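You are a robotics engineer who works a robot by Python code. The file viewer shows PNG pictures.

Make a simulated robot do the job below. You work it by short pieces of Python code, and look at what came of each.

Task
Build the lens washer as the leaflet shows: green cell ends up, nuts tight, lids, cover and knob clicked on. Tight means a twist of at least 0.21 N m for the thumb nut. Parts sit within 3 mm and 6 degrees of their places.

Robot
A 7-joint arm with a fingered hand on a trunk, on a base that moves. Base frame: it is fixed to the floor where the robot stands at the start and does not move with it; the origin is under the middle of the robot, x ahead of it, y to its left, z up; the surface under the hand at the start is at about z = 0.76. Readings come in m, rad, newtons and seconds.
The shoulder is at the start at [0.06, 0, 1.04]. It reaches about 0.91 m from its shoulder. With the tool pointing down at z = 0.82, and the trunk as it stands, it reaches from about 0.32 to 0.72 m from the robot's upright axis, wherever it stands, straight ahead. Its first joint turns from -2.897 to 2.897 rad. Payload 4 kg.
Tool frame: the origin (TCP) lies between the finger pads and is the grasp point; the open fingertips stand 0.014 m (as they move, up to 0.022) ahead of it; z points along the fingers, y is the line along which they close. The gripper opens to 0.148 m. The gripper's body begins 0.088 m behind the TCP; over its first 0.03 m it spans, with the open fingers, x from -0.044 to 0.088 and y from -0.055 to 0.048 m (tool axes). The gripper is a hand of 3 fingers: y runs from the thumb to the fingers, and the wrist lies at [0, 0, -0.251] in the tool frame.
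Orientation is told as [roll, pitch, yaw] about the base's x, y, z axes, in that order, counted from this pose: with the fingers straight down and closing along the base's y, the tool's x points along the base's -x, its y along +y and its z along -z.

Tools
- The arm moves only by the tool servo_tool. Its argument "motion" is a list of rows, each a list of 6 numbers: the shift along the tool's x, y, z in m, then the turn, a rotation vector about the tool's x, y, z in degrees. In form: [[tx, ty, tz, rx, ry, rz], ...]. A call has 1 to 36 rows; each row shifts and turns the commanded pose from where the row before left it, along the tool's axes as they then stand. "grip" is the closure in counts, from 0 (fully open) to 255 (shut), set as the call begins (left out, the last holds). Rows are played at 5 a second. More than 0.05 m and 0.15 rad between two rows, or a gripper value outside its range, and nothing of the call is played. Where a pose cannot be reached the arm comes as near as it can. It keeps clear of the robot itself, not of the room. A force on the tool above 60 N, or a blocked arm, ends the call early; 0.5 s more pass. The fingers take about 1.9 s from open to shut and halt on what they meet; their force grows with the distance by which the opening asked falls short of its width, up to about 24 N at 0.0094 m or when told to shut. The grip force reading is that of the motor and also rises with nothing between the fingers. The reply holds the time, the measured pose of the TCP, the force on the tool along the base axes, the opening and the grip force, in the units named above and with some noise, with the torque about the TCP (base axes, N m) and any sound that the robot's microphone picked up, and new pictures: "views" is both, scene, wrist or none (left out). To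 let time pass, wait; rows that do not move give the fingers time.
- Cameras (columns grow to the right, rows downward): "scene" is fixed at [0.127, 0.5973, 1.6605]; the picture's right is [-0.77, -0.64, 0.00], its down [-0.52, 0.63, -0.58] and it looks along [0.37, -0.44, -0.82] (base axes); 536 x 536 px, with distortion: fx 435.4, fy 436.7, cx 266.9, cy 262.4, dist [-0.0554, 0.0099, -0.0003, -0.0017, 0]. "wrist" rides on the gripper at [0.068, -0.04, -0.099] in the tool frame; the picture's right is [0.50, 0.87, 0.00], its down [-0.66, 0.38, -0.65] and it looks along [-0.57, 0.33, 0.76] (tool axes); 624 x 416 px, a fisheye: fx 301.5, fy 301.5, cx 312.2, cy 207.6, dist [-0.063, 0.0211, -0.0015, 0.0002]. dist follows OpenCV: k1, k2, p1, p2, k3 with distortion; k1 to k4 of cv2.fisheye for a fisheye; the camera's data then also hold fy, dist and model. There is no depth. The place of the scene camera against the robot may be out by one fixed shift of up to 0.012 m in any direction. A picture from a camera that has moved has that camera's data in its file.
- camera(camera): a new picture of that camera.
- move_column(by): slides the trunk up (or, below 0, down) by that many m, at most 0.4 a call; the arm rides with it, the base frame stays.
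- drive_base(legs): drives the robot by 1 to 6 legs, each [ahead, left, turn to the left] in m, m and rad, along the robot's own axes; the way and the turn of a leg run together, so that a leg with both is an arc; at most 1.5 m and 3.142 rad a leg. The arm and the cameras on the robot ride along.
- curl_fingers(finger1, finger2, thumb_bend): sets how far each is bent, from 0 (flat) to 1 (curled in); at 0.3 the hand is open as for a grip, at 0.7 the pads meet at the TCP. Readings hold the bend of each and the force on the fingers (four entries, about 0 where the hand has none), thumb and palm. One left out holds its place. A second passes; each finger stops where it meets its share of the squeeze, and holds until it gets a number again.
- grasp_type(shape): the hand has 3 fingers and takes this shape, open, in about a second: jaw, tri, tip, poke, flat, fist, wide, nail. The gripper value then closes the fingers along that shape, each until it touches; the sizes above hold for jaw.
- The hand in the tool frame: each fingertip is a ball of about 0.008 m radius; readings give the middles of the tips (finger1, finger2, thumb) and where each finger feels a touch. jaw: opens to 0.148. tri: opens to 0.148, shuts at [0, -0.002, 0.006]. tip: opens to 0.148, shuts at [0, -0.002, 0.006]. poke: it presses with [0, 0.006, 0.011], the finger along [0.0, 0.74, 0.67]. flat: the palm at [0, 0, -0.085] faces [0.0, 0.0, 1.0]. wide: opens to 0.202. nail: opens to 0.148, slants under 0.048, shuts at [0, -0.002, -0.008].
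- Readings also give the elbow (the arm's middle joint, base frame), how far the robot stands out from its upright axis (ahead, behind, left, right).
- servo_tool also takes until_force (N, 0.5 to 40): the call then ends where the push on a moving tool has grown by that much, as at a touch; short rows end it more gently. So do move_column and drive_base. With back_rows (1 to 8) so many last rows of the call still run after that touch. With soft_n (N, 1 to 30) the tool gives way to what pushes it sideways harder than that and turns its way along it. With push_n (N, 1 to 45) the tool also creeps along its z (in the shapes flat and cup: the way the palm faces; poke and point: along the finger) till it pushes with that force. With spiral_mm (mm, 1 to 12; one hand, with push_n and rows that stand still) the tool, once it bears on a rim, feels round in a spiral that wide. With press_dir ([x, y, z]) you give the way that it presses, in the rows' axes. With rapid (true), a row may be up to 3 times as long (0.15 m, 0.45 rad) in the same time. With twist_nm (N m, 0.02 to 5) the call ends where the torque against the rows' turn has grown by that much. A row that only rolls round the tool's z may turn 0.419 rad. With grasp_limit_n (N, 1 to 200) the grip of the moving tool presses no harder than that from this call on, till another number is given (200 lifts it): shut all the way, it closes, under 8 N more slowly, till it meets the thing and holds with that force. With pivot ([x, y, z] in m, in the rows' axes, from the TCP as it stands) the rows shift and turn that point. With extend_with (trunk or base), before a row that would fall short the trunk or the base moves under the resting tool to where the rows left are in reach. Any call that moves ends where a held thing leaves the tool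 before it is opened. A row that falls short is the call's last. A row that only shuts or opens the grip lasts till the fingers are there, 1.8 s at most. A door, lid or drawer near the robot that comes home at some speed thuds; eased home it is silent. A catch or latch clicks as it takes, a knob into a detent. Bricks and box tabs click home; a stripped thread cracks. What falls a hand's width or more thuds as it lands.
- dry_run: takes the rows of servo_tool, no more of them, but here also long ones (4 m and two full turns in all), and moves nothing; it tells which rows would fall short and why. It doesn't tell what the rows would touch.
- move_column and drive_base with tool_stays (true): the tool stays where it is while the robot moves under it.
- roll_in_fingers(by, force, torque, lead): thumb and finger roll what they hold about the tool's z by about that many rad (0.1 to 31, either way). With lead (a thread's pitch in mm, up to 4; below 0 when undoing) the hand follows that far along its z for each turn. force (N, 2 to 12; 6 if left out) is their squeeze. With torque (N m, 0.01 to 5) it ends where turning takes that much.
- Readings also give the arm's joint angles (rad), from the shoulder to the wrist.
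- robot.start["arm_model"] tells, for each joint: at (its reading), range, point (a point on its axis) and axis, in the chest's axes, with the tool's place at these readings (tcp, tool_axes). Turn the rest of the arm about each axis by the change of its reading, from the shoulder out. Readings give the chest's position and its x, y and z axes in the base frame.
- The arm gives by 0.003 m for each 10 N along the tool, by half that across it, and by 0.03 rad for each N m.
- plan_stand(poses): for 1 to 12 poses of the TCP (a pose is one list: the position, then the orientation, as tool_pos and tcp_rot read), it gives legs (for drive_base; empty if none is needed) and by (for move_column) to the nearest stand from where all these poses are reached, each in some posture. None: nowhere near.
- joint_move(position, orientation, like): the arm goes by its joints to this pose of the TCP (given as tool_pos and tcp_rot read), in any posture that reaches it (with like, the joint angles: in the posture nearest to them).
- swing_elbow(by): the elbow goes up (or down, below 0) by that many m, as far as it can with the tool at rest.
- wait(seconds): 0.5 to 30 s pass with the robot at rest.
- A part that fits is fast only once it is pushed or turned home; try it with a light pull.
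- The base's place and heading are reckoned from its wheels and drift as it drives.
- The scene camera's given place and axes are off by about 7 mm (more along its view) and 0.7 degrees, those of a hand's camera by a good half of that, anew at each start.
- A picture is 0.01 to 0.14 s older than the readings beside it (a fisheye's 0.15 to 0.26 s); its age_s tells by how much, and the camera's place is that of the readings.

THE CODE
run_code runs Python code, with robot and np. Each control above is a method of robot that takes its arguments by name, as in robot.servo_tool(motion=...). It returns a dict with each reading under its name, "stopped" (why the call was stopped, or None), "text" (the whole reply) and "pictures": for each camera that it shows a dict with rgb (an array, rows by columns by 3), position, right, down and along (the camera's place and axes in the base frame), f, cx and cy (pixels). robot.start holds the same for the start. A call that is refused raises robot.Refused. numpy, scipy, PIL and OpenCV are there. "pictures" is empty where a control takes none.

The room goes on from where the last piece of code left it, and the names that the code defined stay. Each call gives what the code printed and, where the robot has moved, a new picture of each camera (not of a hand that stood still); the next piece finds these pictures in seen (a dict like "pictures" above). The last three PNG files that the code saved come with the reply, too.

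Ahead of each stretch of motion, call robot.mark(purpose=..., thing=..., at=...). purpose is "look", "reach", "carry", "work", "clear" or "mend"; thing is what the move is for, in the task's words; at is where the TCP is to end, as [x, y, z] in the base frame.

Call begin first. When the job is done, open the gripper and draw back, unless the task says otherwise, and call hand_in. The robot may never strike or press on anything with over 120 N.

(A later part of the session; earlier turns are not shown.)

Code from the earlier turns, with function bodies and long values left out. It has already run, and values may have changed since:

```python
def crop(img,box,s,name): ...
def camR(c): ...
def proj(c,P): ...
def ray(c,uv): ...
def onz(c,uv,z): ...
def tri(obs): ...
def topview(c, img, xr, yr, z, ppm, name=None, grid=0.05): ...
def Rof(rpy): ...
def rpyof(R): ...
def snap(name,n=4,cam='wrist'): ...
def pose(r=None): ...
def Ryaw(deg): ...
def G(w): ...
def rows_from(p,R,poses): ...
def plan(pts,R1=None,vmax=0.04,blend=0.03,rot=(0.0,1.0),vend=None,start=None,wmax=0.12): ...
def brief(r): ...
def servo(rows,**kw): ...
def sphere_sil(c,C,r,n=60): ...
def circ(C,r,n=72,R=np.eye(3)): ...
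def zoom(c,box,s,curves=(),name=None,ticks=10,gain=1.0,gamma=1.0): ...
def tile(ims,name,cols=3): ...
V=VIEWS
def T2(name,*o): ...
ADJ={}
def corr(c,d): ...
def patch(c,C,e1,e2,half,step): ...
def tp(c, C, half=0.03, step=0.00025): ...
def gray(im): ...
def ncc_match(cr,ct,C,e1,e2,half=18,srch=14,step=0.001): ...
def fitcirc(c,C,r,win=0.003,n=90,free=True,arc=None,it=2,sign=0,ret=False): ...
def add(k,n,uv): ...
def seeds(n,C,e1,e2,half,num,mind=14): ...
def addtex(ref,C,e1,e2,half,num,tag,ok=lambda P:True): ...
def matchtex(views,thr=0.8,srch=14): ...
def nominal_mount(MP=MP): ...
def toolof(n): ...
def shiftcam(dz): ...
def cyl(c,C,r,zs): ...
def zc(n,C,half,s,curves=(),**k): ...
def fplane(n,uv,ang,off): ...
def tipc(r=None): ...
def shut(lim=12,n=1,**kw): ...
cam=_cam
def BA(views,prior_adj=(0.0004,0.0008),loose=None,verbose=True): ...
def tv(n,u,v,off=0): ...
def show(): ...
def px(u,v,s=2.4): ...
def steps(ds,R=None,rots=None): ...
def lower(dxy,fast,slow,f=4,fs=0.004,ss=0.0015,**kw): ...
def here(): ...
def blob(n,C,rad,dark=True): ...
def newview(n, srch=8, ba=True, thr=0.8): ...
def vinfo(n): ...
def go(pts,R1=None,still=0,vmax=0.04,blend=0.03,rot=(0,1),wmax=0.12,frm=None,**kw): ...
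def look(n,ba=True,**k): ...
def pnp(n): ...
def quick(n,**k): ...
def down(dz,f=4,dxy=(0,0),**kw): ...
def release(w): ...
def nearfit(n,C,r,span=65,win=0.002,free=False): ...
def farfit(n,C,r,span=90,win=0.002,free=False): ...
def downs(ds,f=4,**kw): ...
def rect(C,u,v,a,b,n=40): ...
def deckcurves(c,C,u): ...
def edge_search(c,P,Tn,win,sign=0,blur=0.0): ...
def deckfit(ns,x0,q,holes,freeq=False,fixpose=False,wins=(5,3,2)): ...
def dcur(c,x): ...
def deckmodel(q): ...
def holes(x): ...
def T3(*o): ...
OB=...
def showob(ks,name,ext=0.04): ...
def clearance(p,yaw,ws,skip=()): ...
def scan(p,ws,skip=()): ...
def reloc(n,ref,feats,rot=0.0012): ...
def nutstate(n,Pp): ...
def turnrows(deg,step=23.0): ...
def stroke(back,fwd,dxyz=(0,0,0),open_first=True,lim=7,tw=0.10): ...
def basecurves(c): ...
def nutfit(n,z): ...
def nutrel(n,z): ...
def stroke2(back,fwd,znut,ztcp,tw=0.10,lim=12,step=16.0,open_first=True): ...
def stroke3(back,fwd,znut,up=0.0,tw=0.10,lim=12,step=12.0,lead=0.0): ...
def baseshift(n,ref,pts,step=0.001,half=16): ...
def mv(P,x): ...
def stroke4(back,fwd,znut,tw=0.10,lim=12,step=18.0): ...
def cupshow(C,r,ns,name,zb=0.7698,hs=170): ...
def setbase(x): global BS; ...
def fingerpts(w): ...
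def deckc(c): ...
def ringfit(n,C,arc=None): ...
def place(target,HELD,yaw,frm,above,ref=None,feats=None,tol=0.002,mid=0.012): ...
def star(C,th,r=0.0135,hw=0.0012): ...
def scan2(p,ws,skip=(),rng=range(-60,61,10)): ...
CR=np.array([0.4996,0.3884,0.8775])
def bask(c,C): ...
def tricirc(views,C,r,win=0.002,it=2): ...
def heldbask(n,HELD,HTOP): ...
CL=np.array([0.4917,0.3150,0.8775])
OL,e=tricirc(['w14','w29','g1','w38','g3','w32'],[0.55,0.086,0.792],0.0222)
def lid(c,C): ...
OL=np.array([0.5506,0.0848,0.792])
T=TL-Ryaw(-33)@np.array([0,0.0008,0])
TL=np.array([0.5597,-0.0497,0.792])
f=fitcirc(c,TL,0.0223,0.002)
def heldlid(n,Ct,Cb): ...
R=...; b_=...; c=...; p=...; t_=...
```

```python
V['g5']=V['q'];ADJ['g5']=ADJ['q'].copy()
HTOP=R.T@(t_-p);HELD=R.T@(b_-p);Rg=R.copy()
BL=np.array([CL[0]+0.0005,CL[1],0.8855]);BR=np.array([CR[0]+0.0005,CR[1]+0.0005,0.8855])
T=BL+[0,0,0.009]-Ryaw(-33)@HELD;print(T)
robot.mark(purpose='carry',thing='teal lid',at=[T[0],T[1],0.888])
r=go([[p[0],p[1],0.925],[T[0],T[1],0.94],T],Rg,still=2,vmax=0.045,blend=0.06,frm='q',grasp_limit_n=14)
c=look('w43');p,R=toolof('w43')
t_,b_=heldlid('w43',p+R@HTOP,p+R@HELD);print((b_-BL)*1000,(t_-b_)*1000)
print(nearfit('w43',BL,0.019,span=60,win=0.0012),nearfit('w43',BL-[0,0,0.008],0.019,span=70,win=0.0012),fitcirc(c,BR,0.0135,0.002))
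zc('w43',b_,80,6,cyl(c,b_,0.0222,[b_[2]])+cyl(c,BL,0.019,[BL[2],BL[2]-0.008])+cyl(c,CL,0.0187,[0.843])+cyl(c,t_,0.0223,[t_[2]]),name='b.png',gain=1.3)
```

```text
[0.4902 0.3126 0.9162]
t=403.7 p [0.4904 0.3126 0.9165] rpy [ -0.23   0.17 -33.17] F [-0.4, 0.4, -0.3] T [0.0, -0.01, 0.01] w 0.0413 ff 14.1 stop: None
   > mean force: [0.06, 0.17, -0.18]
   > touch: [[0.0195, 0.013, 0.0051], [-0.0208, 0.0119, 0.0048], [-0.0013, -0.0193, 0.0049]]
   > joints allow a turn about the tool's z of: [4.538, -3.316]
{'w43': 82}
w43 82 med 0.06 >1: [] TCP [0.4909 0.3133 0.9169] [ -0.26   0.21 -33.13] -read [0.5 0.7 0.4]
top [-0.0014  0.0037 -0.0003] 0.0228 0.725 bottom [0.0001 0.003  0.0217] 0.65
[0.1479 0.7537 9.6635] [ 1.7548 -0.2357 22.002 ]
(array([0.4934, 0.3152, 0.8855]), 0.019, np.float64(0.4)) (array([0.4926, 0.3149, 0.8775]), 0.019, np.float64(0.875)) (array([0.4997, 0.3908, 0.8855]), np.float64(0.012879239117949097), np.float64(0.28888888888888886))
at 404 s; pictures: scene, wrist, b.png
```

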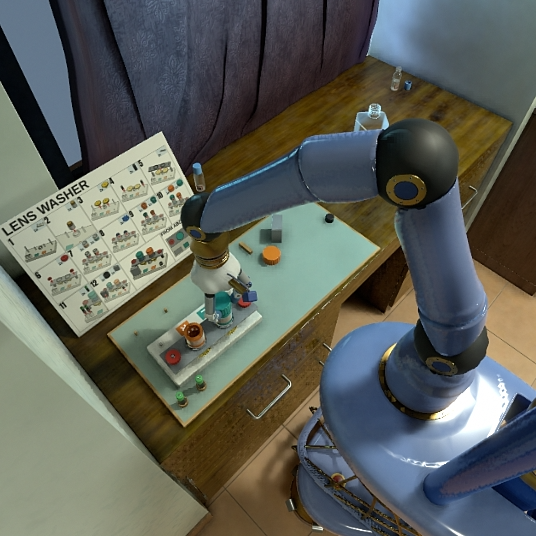

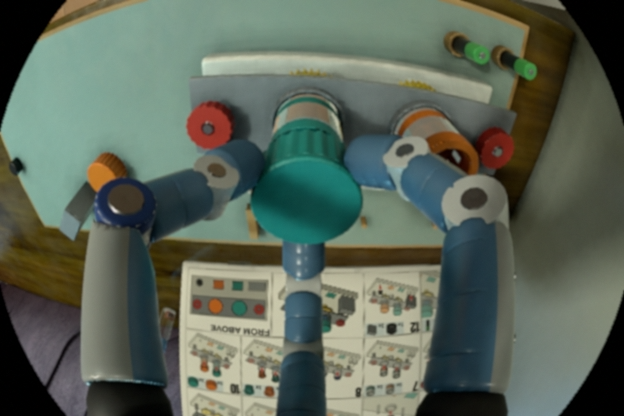

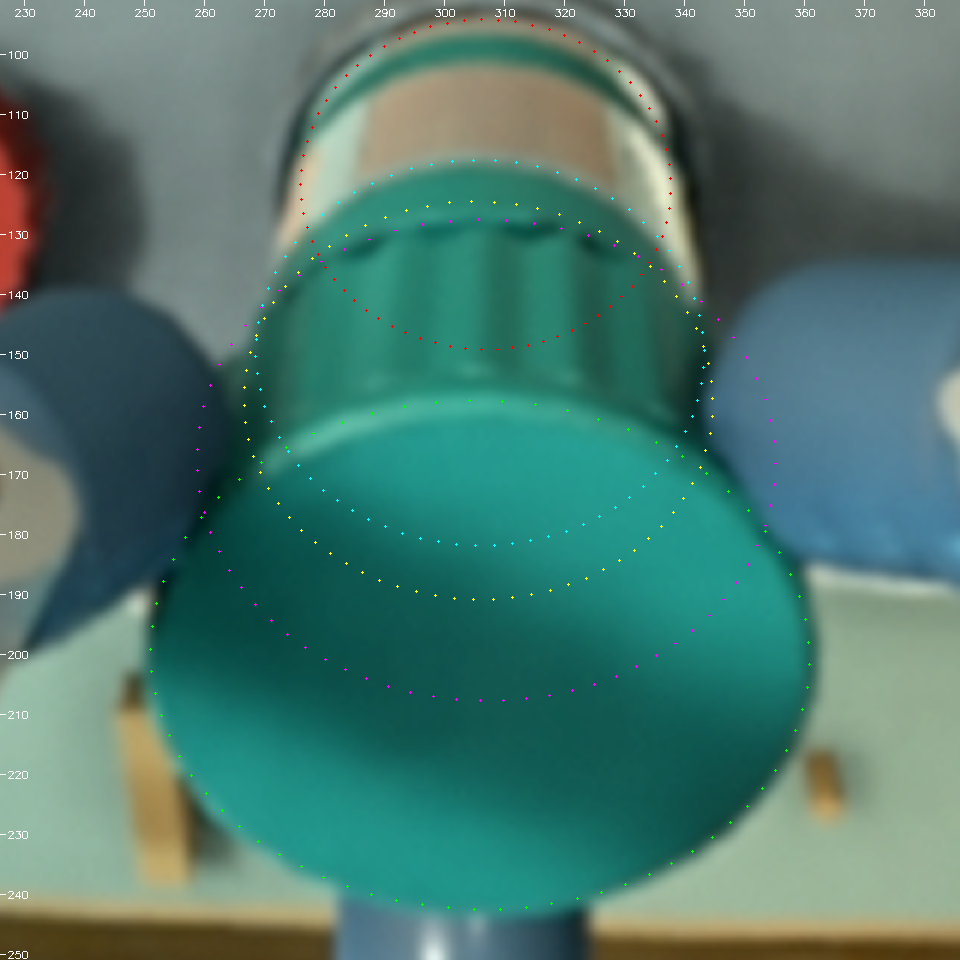

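```python
HELD=np.array([-0.0007,0.0034,0.0217]);HTOP=np.array([-0.0009,0.0034,-0.0008])
r=servo(steps([[-0.0006,-0.0004,-0.003],[0,0,-0.003],[0,0,-0.0015]],R)+[[0]*6]*2)
c=quick('q');p,R=toolof('q');fb=nearfit('q',BL-[0,0,0.008],0.019,span=60,win=0.0012);print(fb)
t_,b_=p+R@HTOP,p+R@HELD;print((b_-fb[0])*1000,(b_-CL)*1000)
zc('q',b_,80,6,cyl(c,b_,0.0222,[b_[2]])+cyl(c,fb[0],0.019,[BL[2],BL[2]-0.008])+cyl(c,CL,0.0187,[0.843])+cyl(c,t_,0.0223,[t_[2]]),name='b.png',gain=1.3)
```

```text
t=404.8 p [0.4882 0.3119 0.9079] rpy [ -0.23   0.17 -33.17] F [0.4, 0.3, 0.0] T [0.0, 0.02, 0.03] w 0.0408 ff 13.9 stop: None
   > mean force: [-0.34, -0.31, -0.52]
   > touch: [[0.0194, 0.0131, 0.0041], [-0.0213, 0.012, 0.0044], [-0.0012, -0.02, 0.0051]]
   > joints allow a turn about the tool's z of: [4.538, -3.316]
{'q': 70}
q 70 med 0.06 >1: [] TCP [0.4893 0.3134 0.9087] [ -0.19   0.22 -33.15] -read [1.1 1.5 0.8]
(array([0.4924, 0.3149, 0.8775]), 0.019, np.float64(0.675))
[-0.7959  0.9112  9.4485] [-0.1096  0.8236  9.4485]
at 405 s; pictures: scene, wrist, b.png
```

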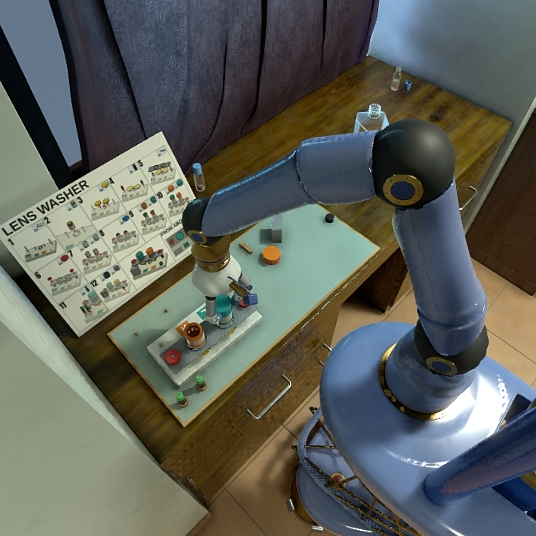

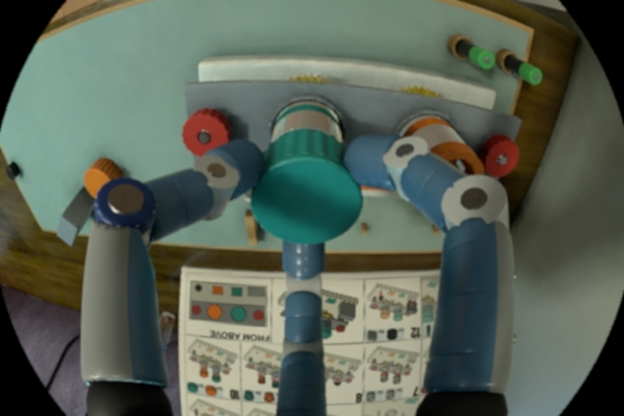

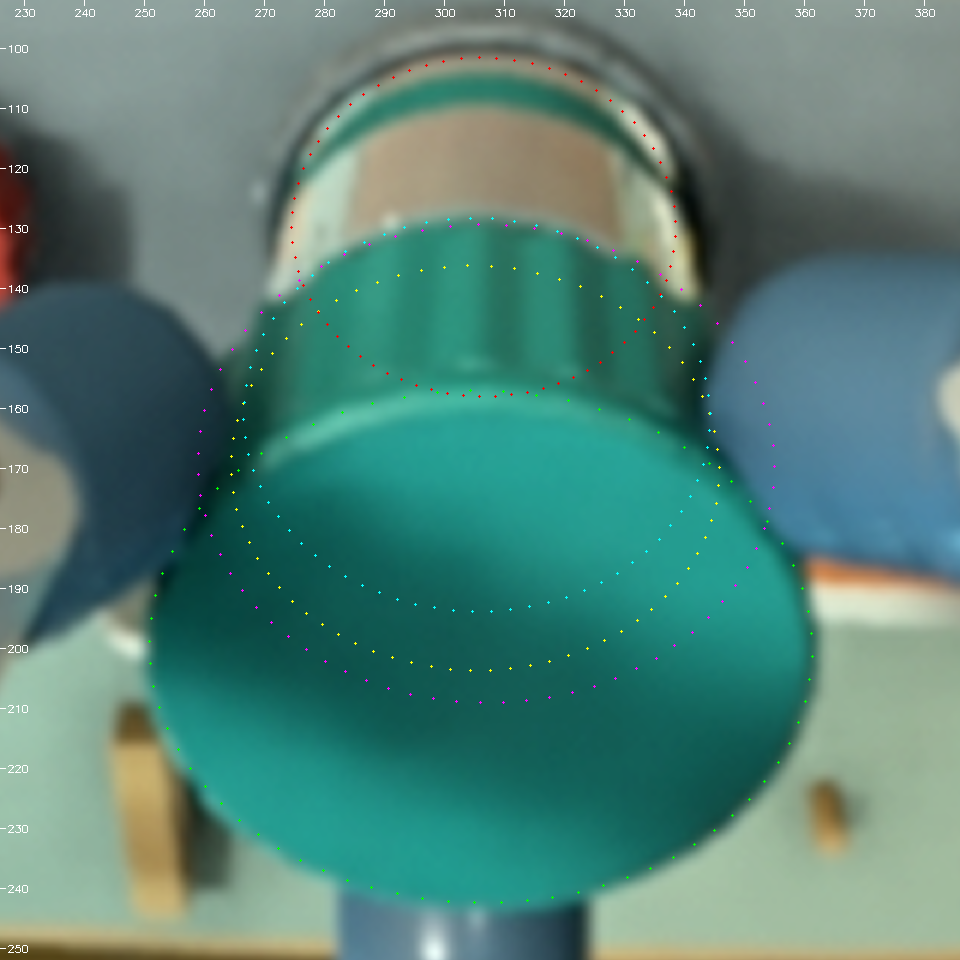

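```python
robot.mark(purpose='work',thing='teal lid',at=[p[0],p[1],0.888])
r=downs([[0.0001,-0.0003,-0.0015],[0,0,-0.0015]]+[[0,0,-0.0025]]*6+[[0,0,-0.0015]]*4,f=3.5)
c=quick('q');p,R=toolof('q');t_,b_=heldlid('q',p+R@HTOP,p+R@HELD);print((b_-CL)*1000,(t_-CL)*1000)
zc('q',b_,80,6,cyl(c,b_,0.0222,[b_[2]])+cyl(c,CL,0.0187,[0.843])+cyl(c,t_,0.0223,[t_[2]]),name='b.png',gain=1.3)
```

```text
t=407.6 p [0.4884 0.313  0.8892] rpy [ -0.23   0.17 -33.17] F [0.5, 0.3, 1.9] T [0.04, 0.01, 0.02] w 0.0408 ff 14.2 stop: stopped in row 12: the force on the tool changed by as much as was asked; the commanded pose now lies on the row's line, as far along as the tool got
   > touch: [[0.0191, 0.0131, 0.0057], [-0.0202, 0.0124, 0.0052], [-0.0016, -0.0197, 0.0047]]
   > joints allow a turn about the tool's z of: [4.538, -3.316]
   > stopped in row 12: the force on the tool changed by as much as was asked; the commanded pose now lies on the row's line, as far along as the tool got
here [0.4894 0.3135 0.8894] [[0.0239, 0.0137, 0.0052], [-0.0253, 0.015, 0.0044], [-0.0002, -0.0256, 0.0051]]
{'q': 60}
q 60 med 0.10 >1: [] TCP [0.4896 0.3136 0.8901] [ -0.19   0.23 -33.21] -read [1.2 0.6 0.9]
top [-0.0013  0.0035 -0.0008] 0.0226 0.8 bottom [-0.0006  0.004   0.0217] 0.475
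[ 0.5183  1.6225 -9.0899] [ 0.9207  0.773  13.409 ]
at 408 s; pictures: scene, wrist, b.png
```

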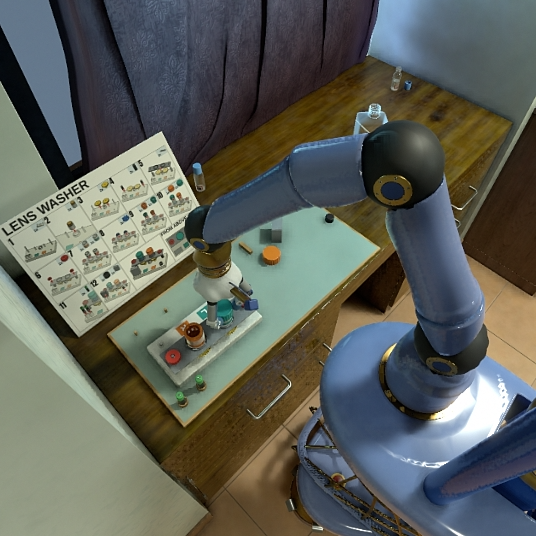

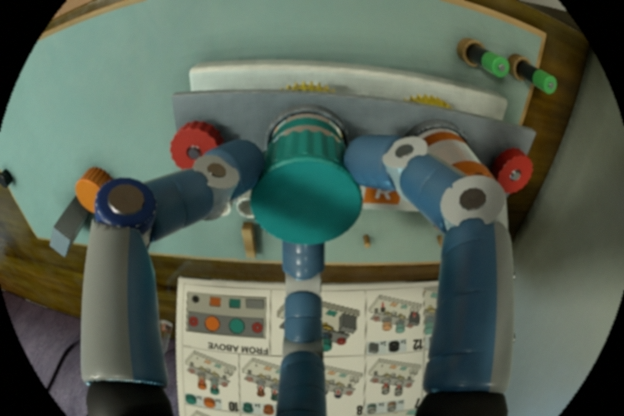

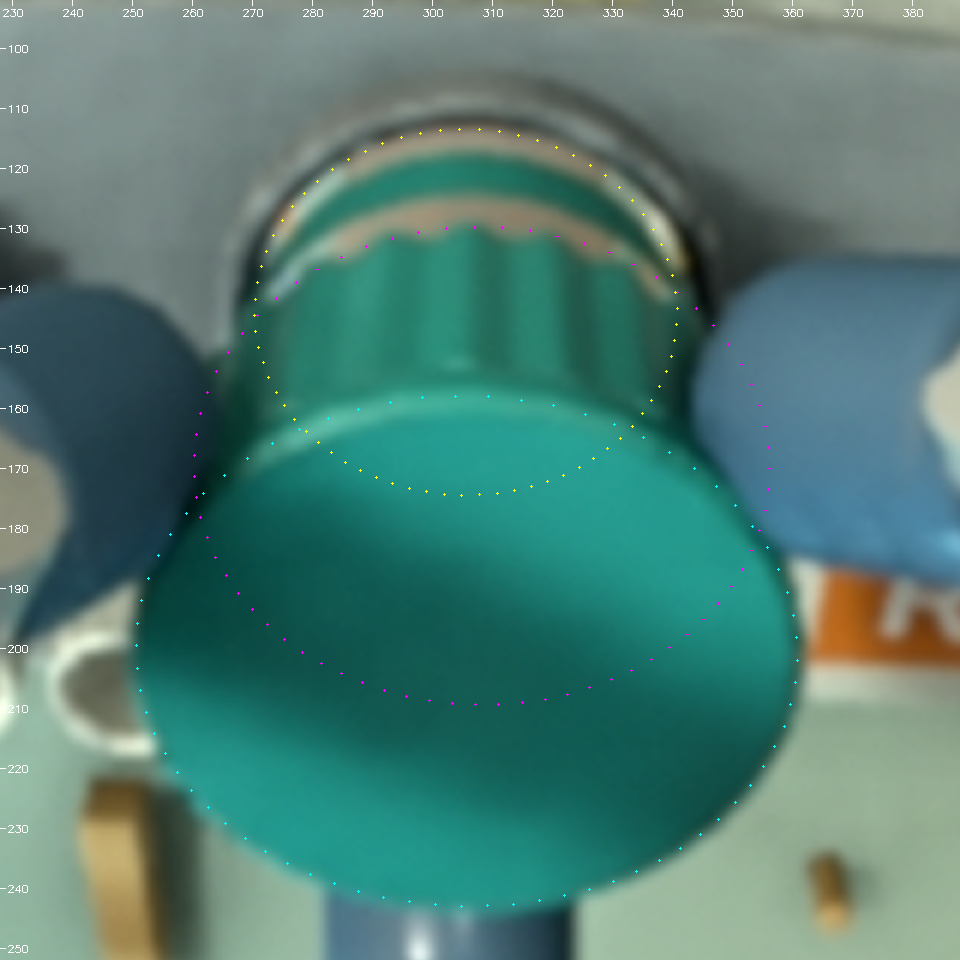

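```python
r=servo([[0]*6]*6,push_n=14,grasp_limit_n=20)
c=quick('q');p,R=toolof('q');t_,b_=heldlid('q',p+R@HTOP,p+R@HELD);print((b_-CL)*1000,(t_-CL)*1000)
zc('q',b_,80,6,cyl(c,p+R@HELD,0.0222,[b_[2]])+cyl(c,CL,0.0187,[0.843])+cyl(c,p+R@HTOP,0.0223,[t_[2]]),name='b.png',gain=1.3)
```

```text
t=409.1 p [0.489  0.312  0.8873] rpy [ -0.11   0.06 -33.17] F [-0.1, -0.2, 13.5] T [-0.03, 0.04, -0.01] w 0.0412 ff 19.9 stop: None
   > mean force: [-0.8, -0.63, 9.54]
   > touch: [[0.0188, 0.012, 0.0053], [-0.0204, 0.0127, 0.0044], [-0.0018, -0.0201, 0.0048]]
   > joints allow a turn about the tool's z of: [4.538, -3.316]
   > heard: snap
{'q': 58}
q 58 med 0.08 >1: [] TCP [0.4893 0.3132 0.8871] [ -0.05   0.08 -33.18] -read [ 0.3  1.2 -0.2]
top [-0.0022  0.0039 -0.0008] 0.023 0.825 bottom [0.0003 0.003  0.0217] 0.6
[ -1.0522   0.958  -12.0798] [ 1.5747  0.2936 10.42  ]
at 409 s; pictures: scene, wrist, b.png
```

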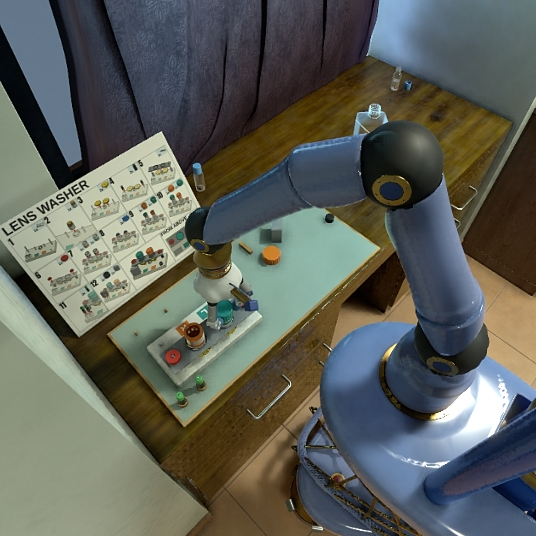

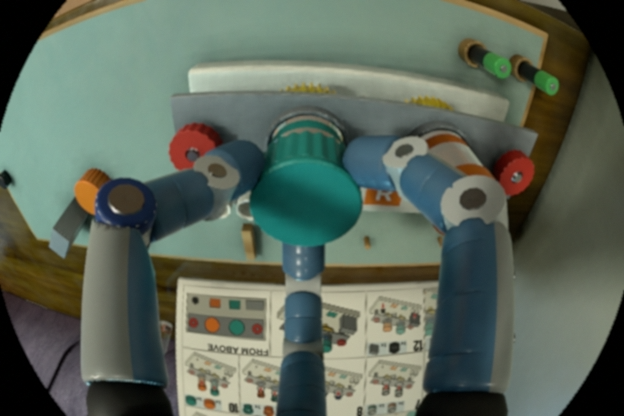

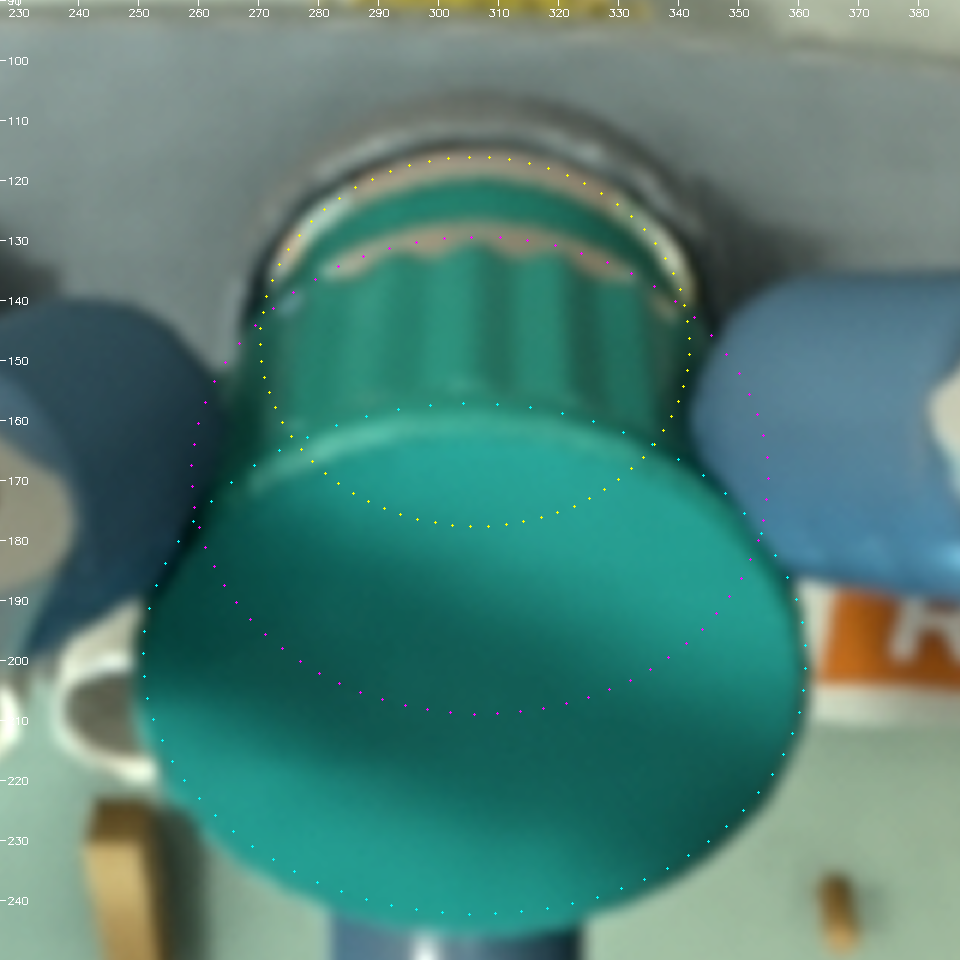

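```python
robot.mark(purpose='clear',thing='teal lid',at=[p[0],p[1],0.92])
servo(steps([[0,0,0.0025]],R))
release(0.061)
p,R=here();OB.pop('tlid',None);OB['tcup']=([CL[0],CL[1],0.890],0.0228)
T=OL-Ryaw(-33)@np.array([0,0.0008,0])
robot.mark(purpose='reach',thing='orange lid',at=[T[0],T[1],0.791])
r=go([[p[0],p[1],0.942],[T[0],T[1]+0.01,0.91],[T[0],T[1],0.86],[T[0],T[1],0.82]],Ryaw(-33),still=2,vmax=0.045,blend=0.04)
c=look('w44');p,R=toolof('w44');f=fitcirc(c,OL,0.022,0.002);print(f,(p-f[0])*1000,farfit('w44',OL,0.022,span=100,free=True),nearfit('w44',np.r_[OL[:2],0.77],0.0222,span=70))
zc('w44',OL-[0,0,0.01],70,7,lid(c,f[0]),name='b.png',gain=1.3)
```

```text
t=409.5 p [0.4889 0.312  0.8878] rpy [ -0.23   0.17 -33.17] F [0.1, -0.1, 6.5] T [-0.01, -0.03, 0.03] w 0.0412 ff 20.0 stop: None
   > touch: [[0.0192, 0.012, 0.0053], [-0.0211, 0.0119, 0.0034], [-0.001, -0.0199, 0.0049]]
   > joints allow a turn about the tool's z of: [4.538, -3.316]
t=411.1 p [0.4889 0.312  0.8876] rpy [ -0.23   0.17 -33.17] F [-0.3, -0.5, -0.3] T [-0.02, -0.03, 0.01] w 0.0626 ff 0.0 stop: None
   > mean force: [0.26, -0.17, 1.28]
   > joints allow a turn about the tool's z of: [4.538, -3.316]
t=413.9 p [0.55   0.0831 0.8159] rpy [  0.34  -0.06 -33.  ] F [-0.6, 0.1, -1.1] T [0.03, -0.01, -0.02] w 0.0615 ff 0.1 stop: None
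   > mean force: [-0.05, -0.02, -0.28]
   > joints allow a turn about the tool's z of: [5.061, -2.618]
{'w44': 34}
w44 34 med 0.05 >1: [] TCP [0.5506 0.0844 0.8163] [  0.34  -0.04 -33.02] -read [0.6 1.3 0.4]
(array([0.55  , 0.0853, 0.792 ]), np.float64(0.022442541491874184), np.float64(0.9111111111111111)) [ 0.6496 -0.8583 24.2769] (array([0.5501, 0.0853, 0.792 ]), np.float64(0.022450299521705255), np.float64(0.975)) (array([0.5501, 0.0851, 0.77  ]), 0.0222, np.float64(0.825))
at 414 s; pictures: scene, wrist, b.png
```

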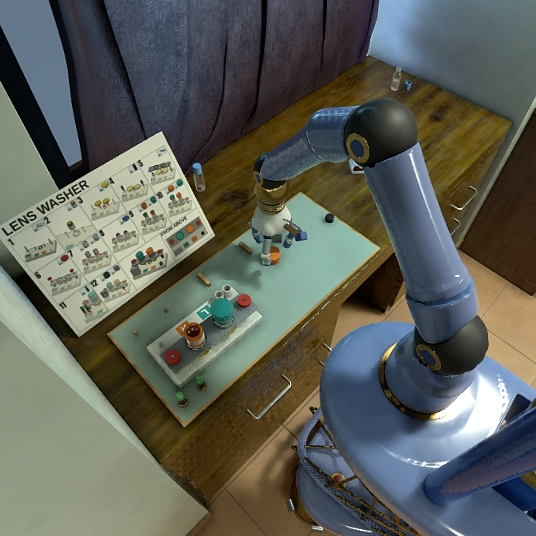

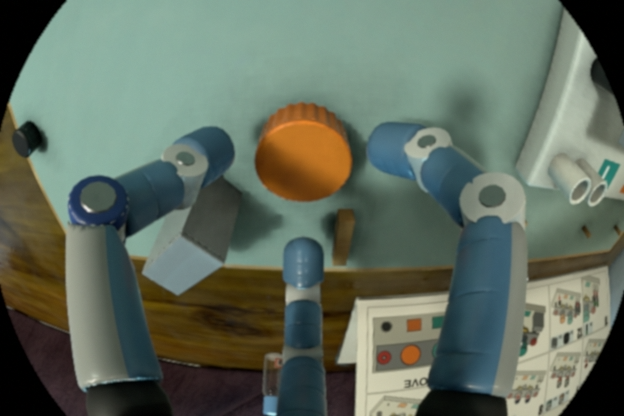

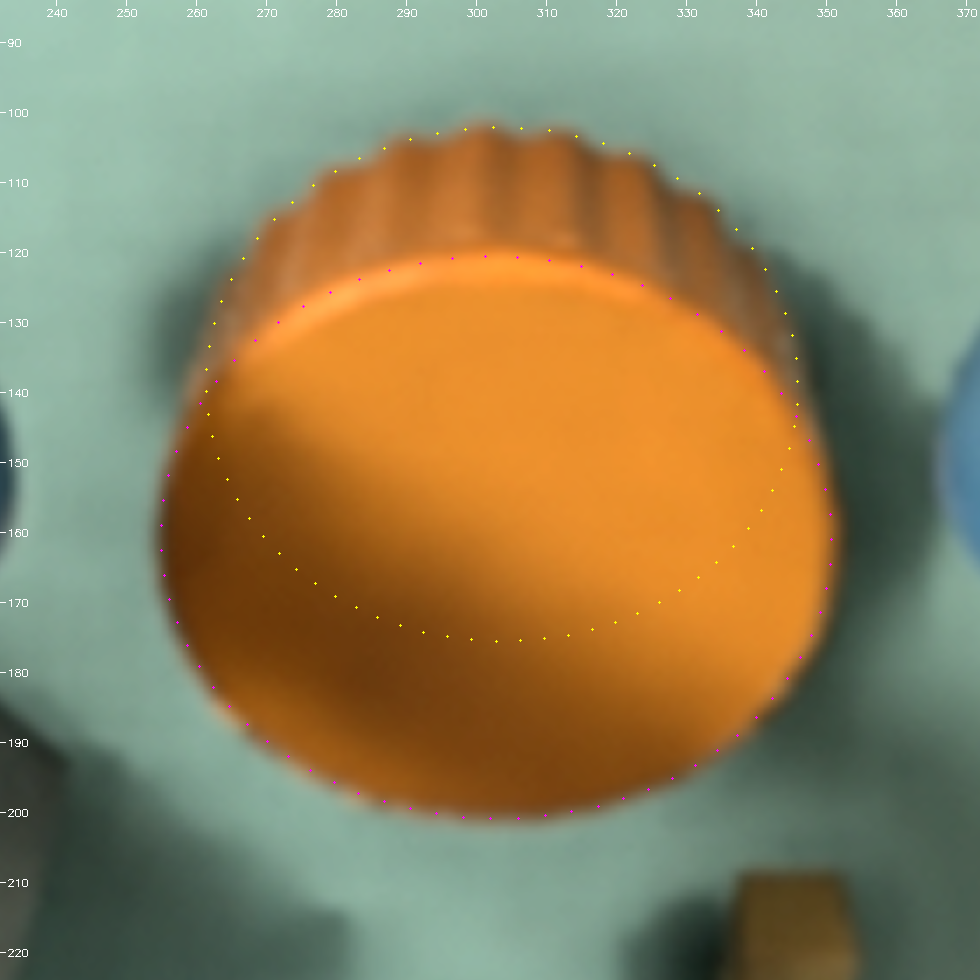

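```python
OL=np.array([0.5501,0.0853,0.792])
r=servo(steps([[-0.0005,0.0002,-0.006],[0,0,-0.009],[0,0,-0.007],[0,0,-0.003]],R)+[[0]*6]*2)
c=quick('q');p,R=toolof('q');f=fitcirc(c,OL,0.0223,0.002);print(f,(p-f[0])*1000)
if abs(p-f[0])[:2].max()<0.0028 and 0.789<p[2]<0.793:
    r=shut(7,n=2)
    c=quick('q');p,R=toolof('q');t_,b_=heldlid('q',f[0]+[0.001,0.001,0],np.r_[f[0][:2],0.77]+[0.001,0.001,0])
    zc('q',OL-[0,0,0.008],80,6,cyl(c,t_,0.0223,[t_[2]])+cyl(c,b_,0.0222,[b_[2]]),name='b.png',gain=1.3)
```

```text
t=415.3 p [0.5486 0.0831 0.7925] rpy [  0.34  -0.17 -33.  ] F [-0.8, 0.2, -0.5] T [0.01, -0.02, 0.0] w 0.0615 ff 0.1 stop: None
   > mean force: [-0.32, 0.14, 0.1]
   > joints allow a turn about the tool's z of: [5.061, -2.618]
{'q': 25}
q 25 med 0.06 >1: [] TCP [0.5494 0.0844 0.7923] [  0.31  -0.09 -33.04] -read [ 0.8  1.3 -0.2]
(array([0.5504, 0.0854, 0.792 ]), np.float64(0.0226362560788522), np.float64(0.7666666666666667)) [-1.007  -0.9872  0.3132]
t=416.8 p [0.5486 0.0831 0.7924] rpy [  0.34  -0.17 -33.  ] F [0.0, 0.3, -0.2] T [0.0, -0.01, 0.02] w 0.0401 ff 6.9 stop: None
   > mean force: [0.09, 0.19, 0.25]
   > touch: [[0.0174, 0.0118, 0.0052], [-0.0206, 0.013, 0.0057], [-0.001, -0.0214, 0.0064]]
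   > joints allow a turn about the tool's z of: [5.061, -2.618]
[[0.0226, 0.0134, 0.0058], [-0.0264, 0.0155, 0.006], [-0.0004, -0.0274, 0.0061]] [6.3, 6.3, 0.0, 0.1, 6.2, 0.0] (array([-0.0025,  0.0007,  0.006 ]), np.float64(0.028139347938464662))
{'q': 26}
q 26 med 0.06 >1: [] TCP [0.5494 0.0844 0.7921] [  0.31  -0.09 -33.05] -read [ 0.8  1.3 -0.3]
top [-0.0024  0.0022  0.0001] 0.0227 0.9 bottom [-0.0015  0.0018  0.0221] 0.7
at 417 s; pictures: scene, wrist, b.png
```

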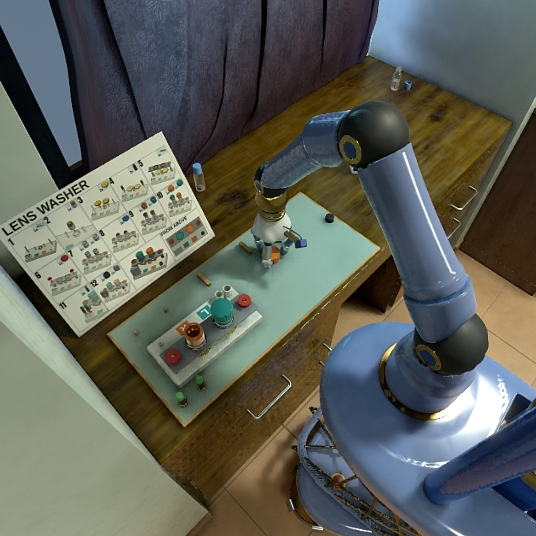

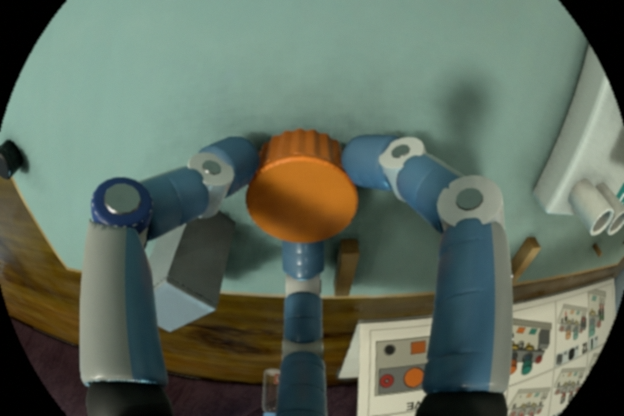

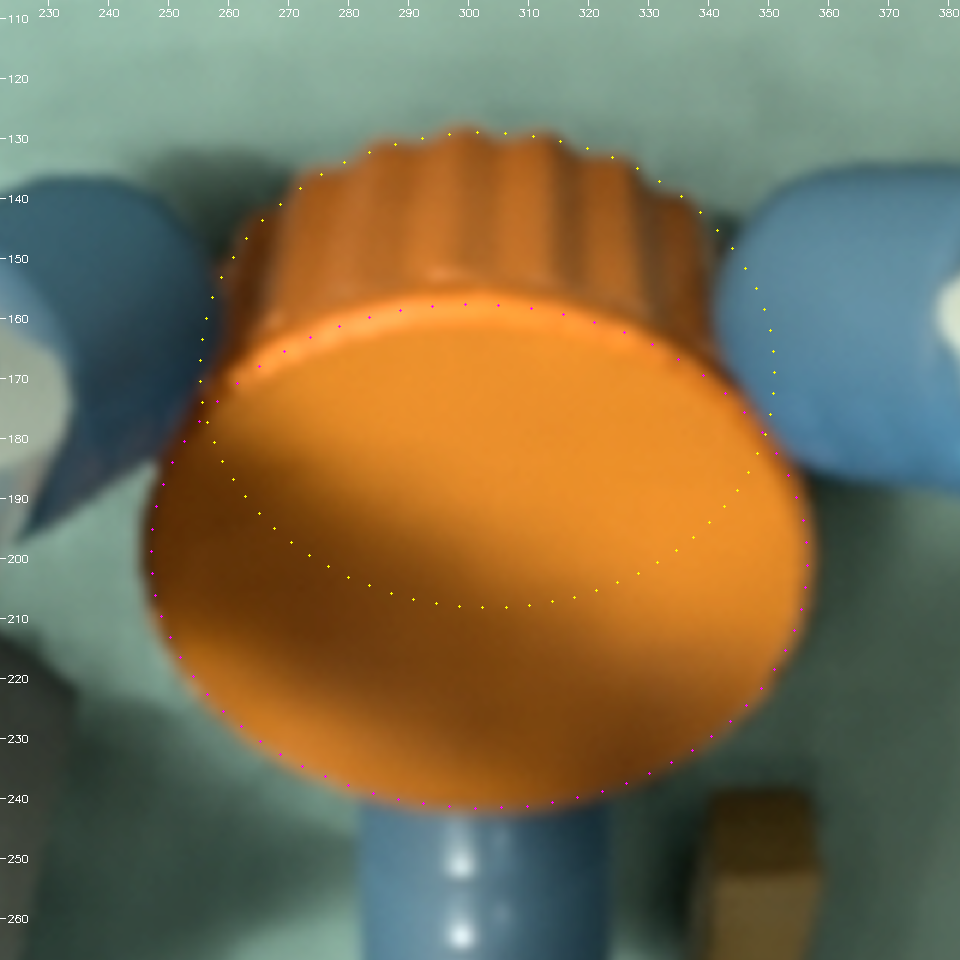

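```python
V['g6']=V['q'];ADJ['g6']=ADJ['q'].copy()
HTOP=np.array([-0.0020,0.0020,-0.0005]);HELD=np.array([-0.0018,0.0020,0.0221]);Rg=R.copy()
T=BR+[0,0,0.009]-Rg@HELD;print(T)
robot.mark(purpose='carry',thing='orange lid',at=[T[0],T[1],0.890])
r=go([[p[0],p[1],0.93],[T[0],T[1],0.942],T],Rg,still=2,vmax=0.045,blend=0.06,frm='q',grasp_limit_n=14)
c=look('w45');p,R=toolof('w45')
t_,b_=heldlid('w45',p+R@HTOP,p+R@HELD);print((b_-BR)*1000,(t_-b_)*1000)
fb=nearfit('w45',BR-[0,0,0.008],0.019,span=70,win=0.0015);print(fb,(p+R@HELD-fb[0])*1000)
LL=np.array([CL[0],CL[1],0.890]);print(fitcirc(c,LL,0.0223,0.002))
zc('w45',b_,80,6,cyl(c,b_,0.0222,[b_[2]])+cyl(c,fb[0],0.019,[BR[2],BR[2]-0.008])+cyl(c,CR,0.0187,[0.843])+cyl(c,t_,0.0223,[t_[2]]),name='b.png',gain=1.3)
```

```text
[0.4974 0.3881 0.9166]
t=420.6 p [0.4974 0.3877 0.9156] rpy [  0.34  -0.17 -33.  ] F [-0.4, 0.6, 0.2] T [-0.05, -0.02, -0.02] w 0.0409 ff 14.4 stop: None
   > mean force: [0.39, -0.46, -0.09]
   > touch: [[0.0182, 0.0114, 0.0053], [-0.0209, 0.0131, 0.0049], [-0.0009, -0.0209, 0.0057]]
   > joints allow a turn about the tool's z of: [4.363, -3.316]
{'w45': 91}
w45 91 med 0.06 >1: [] TCP [0.4974 0.3888 0.9161] [  0.3   -0.11 -33.01] -read [-0.   1.1  0.5]
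top [-0.0024  0.0021 -0.0005] 0.0225 0.825 bottom [-0.0012  0.0019  0.0221] 0.4
[-0.543   0.9298  8.4924] [ 0.9948 -0.5698 22.6   ]
(array([0.4997, 0.3896, 0.8775]), 0.019, np.float64(0.825)) [ 0.3809  0.0207 16.4924]
(array([0.4901, 0.3148, 0.89  ]), np.float64(0.021583855251312598), np.float64(0.3))
at 421 s; pictures: scene, wrist, b.png
```

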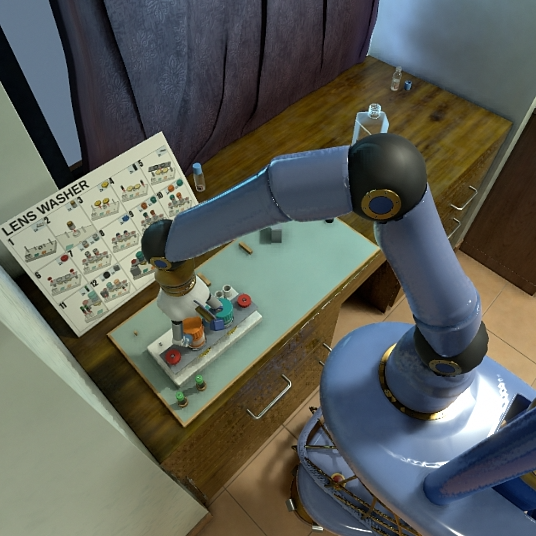

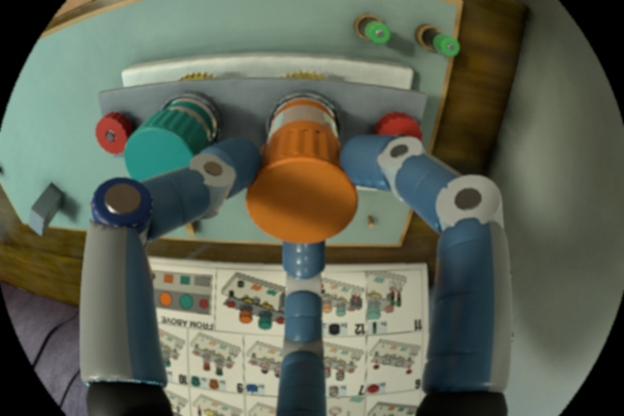

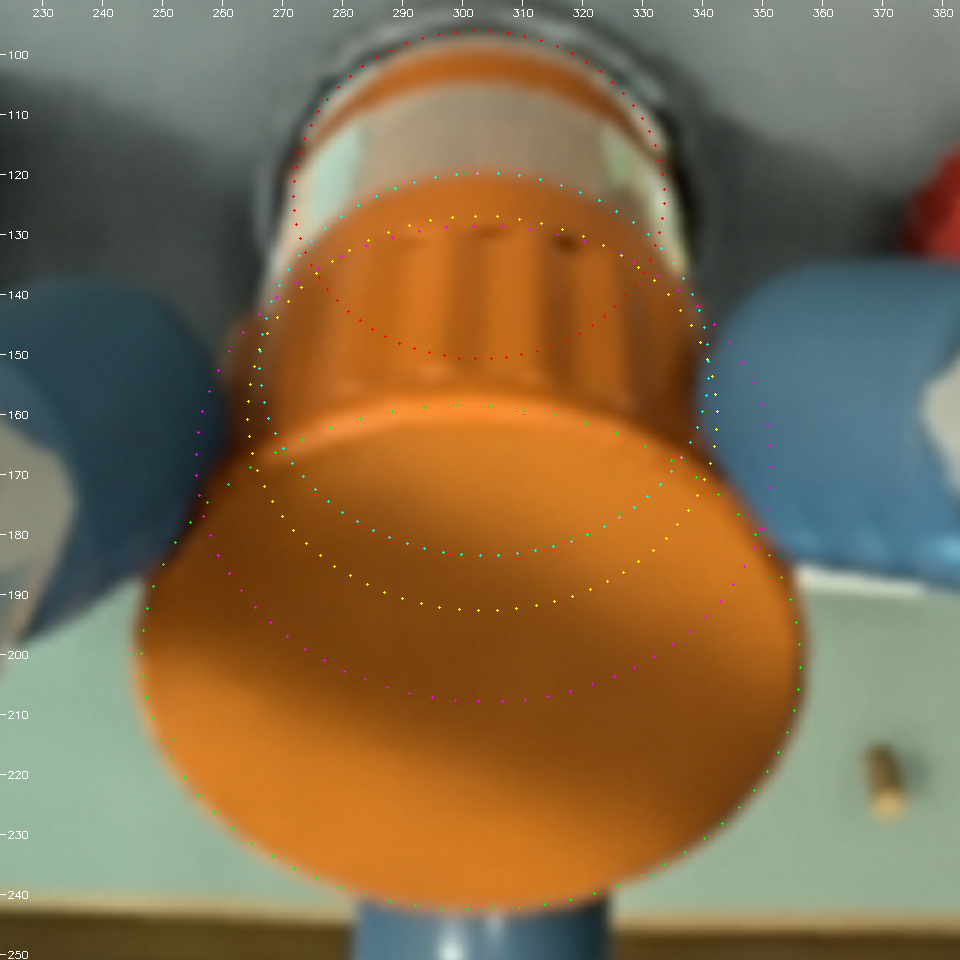

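```python
robot.mark(purpose='work',thing='orange lid',at=[p[0],p[1],0.888])
r=downs([[0,-0.0002,-0.003],[0,0,-0.003],[0,0,-0.002],[0,0,-0.002]]+[[0,0,-0.003]]*4+[[0,0,-0.0015]]*5,f=3.5)
c=quick('q');p,R=toolof('q');print((p+R@HELD-CR)*1000,(p+R@HTOP-CR)*1000)
if (p+R@HTOP)[2]<0.8928:
    r=servo([[0]*6]*6,push_n=14,grasp_limit_n=20)
    c=quick('q');p,R=toolof('q')
t_,b_=heldlid('q',p+R@HTOP,p+R@HELD);print((b_-CR)*1000,(t_-CR)*1000)
zc('q',b_,80,6,cyl(c,p+R@HELD,0.0222,[b_[2]])+cyl(c,CR,0.0187,[0.843])+cyl(c,p+R@HTOP,0.0223,[t_[2]]),name='b.png',gain=1.3)
```

```text
t=423.7 p [0.4968 0.3878 0.8895] rpy [  0.23  -0.11 -33.12] F [0.0, 0.0, 2.1] T [-0.02, 0.0, 0.01] w 0.0407 ff 13.8 stop: stopped in row 13: the force on the tool changed by as much as was asked; the commanded pose now lies on the row's line, as far along as the tool got
   > touch: [[0.0177, 0.0104, 0.005], [-0.0217, 0.0129, 0.0054], [-0.0017, -0.0209, 0.0048]]
   > joints allow a turn about the tool's z of: [4.363, -3.316]
   > stopped in row 13: the force on the tool changed by as much as was asked; the commanded pose now lies on the row's line, as far along as the tool got
here [0.4978 0.3888 0.8899] [[0.0227, 0.0137, 0.0051], [-0.0247, 0.0154, 0.0042], [0.0004, -0.0258, 0.0049]]
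{'q': 82}
q 82 med 0.06 >1: [] TCP [0.4978 0.3886 0.8901] [  0.32  -0.11 -33.07] -read [1.  0.8 0.6]
[ 0.8632  0.9789 -9.451 ] [ 0.9241  0.7867 13.149 ]
t=425.1 p [0.4965 0.3863 0.888 ] rpy [  0.4   -0.17 -33.17] F [-0.2, -1.3, 14.5] T [-0.06, 0.02, 0.01] w 0.0406 ff 20.0 stop: None
   > mean force: [-0.88, -0.44, 9.93]
   > touch: [[0.0182, 0.0108, 0.0046], [-0.0217, 0.0133, 0.0055], [-0.0013, -0.0213, 0.0049]]
   > joints allow a turn about the tool's z of: [4.363, -3.316]
   > heard: snap
{'q': 81}
q 81 med 0.06 >1: [] TCP [0.4977 0.3879 0.8883] [  0.4   -0.11 -32.97] -read [1.2 1.6 0.3]
top [-0.0032  0.0028 -0.0005] 0.0229 0.85 bottom [-0.0005  0.0014  0.0221] 0.55
[ -0.5805   0.5017 -11.2433] [ 2.3167  0.0858 11.3565]
at 425 s; pictures: scene, wrist, b.png
```

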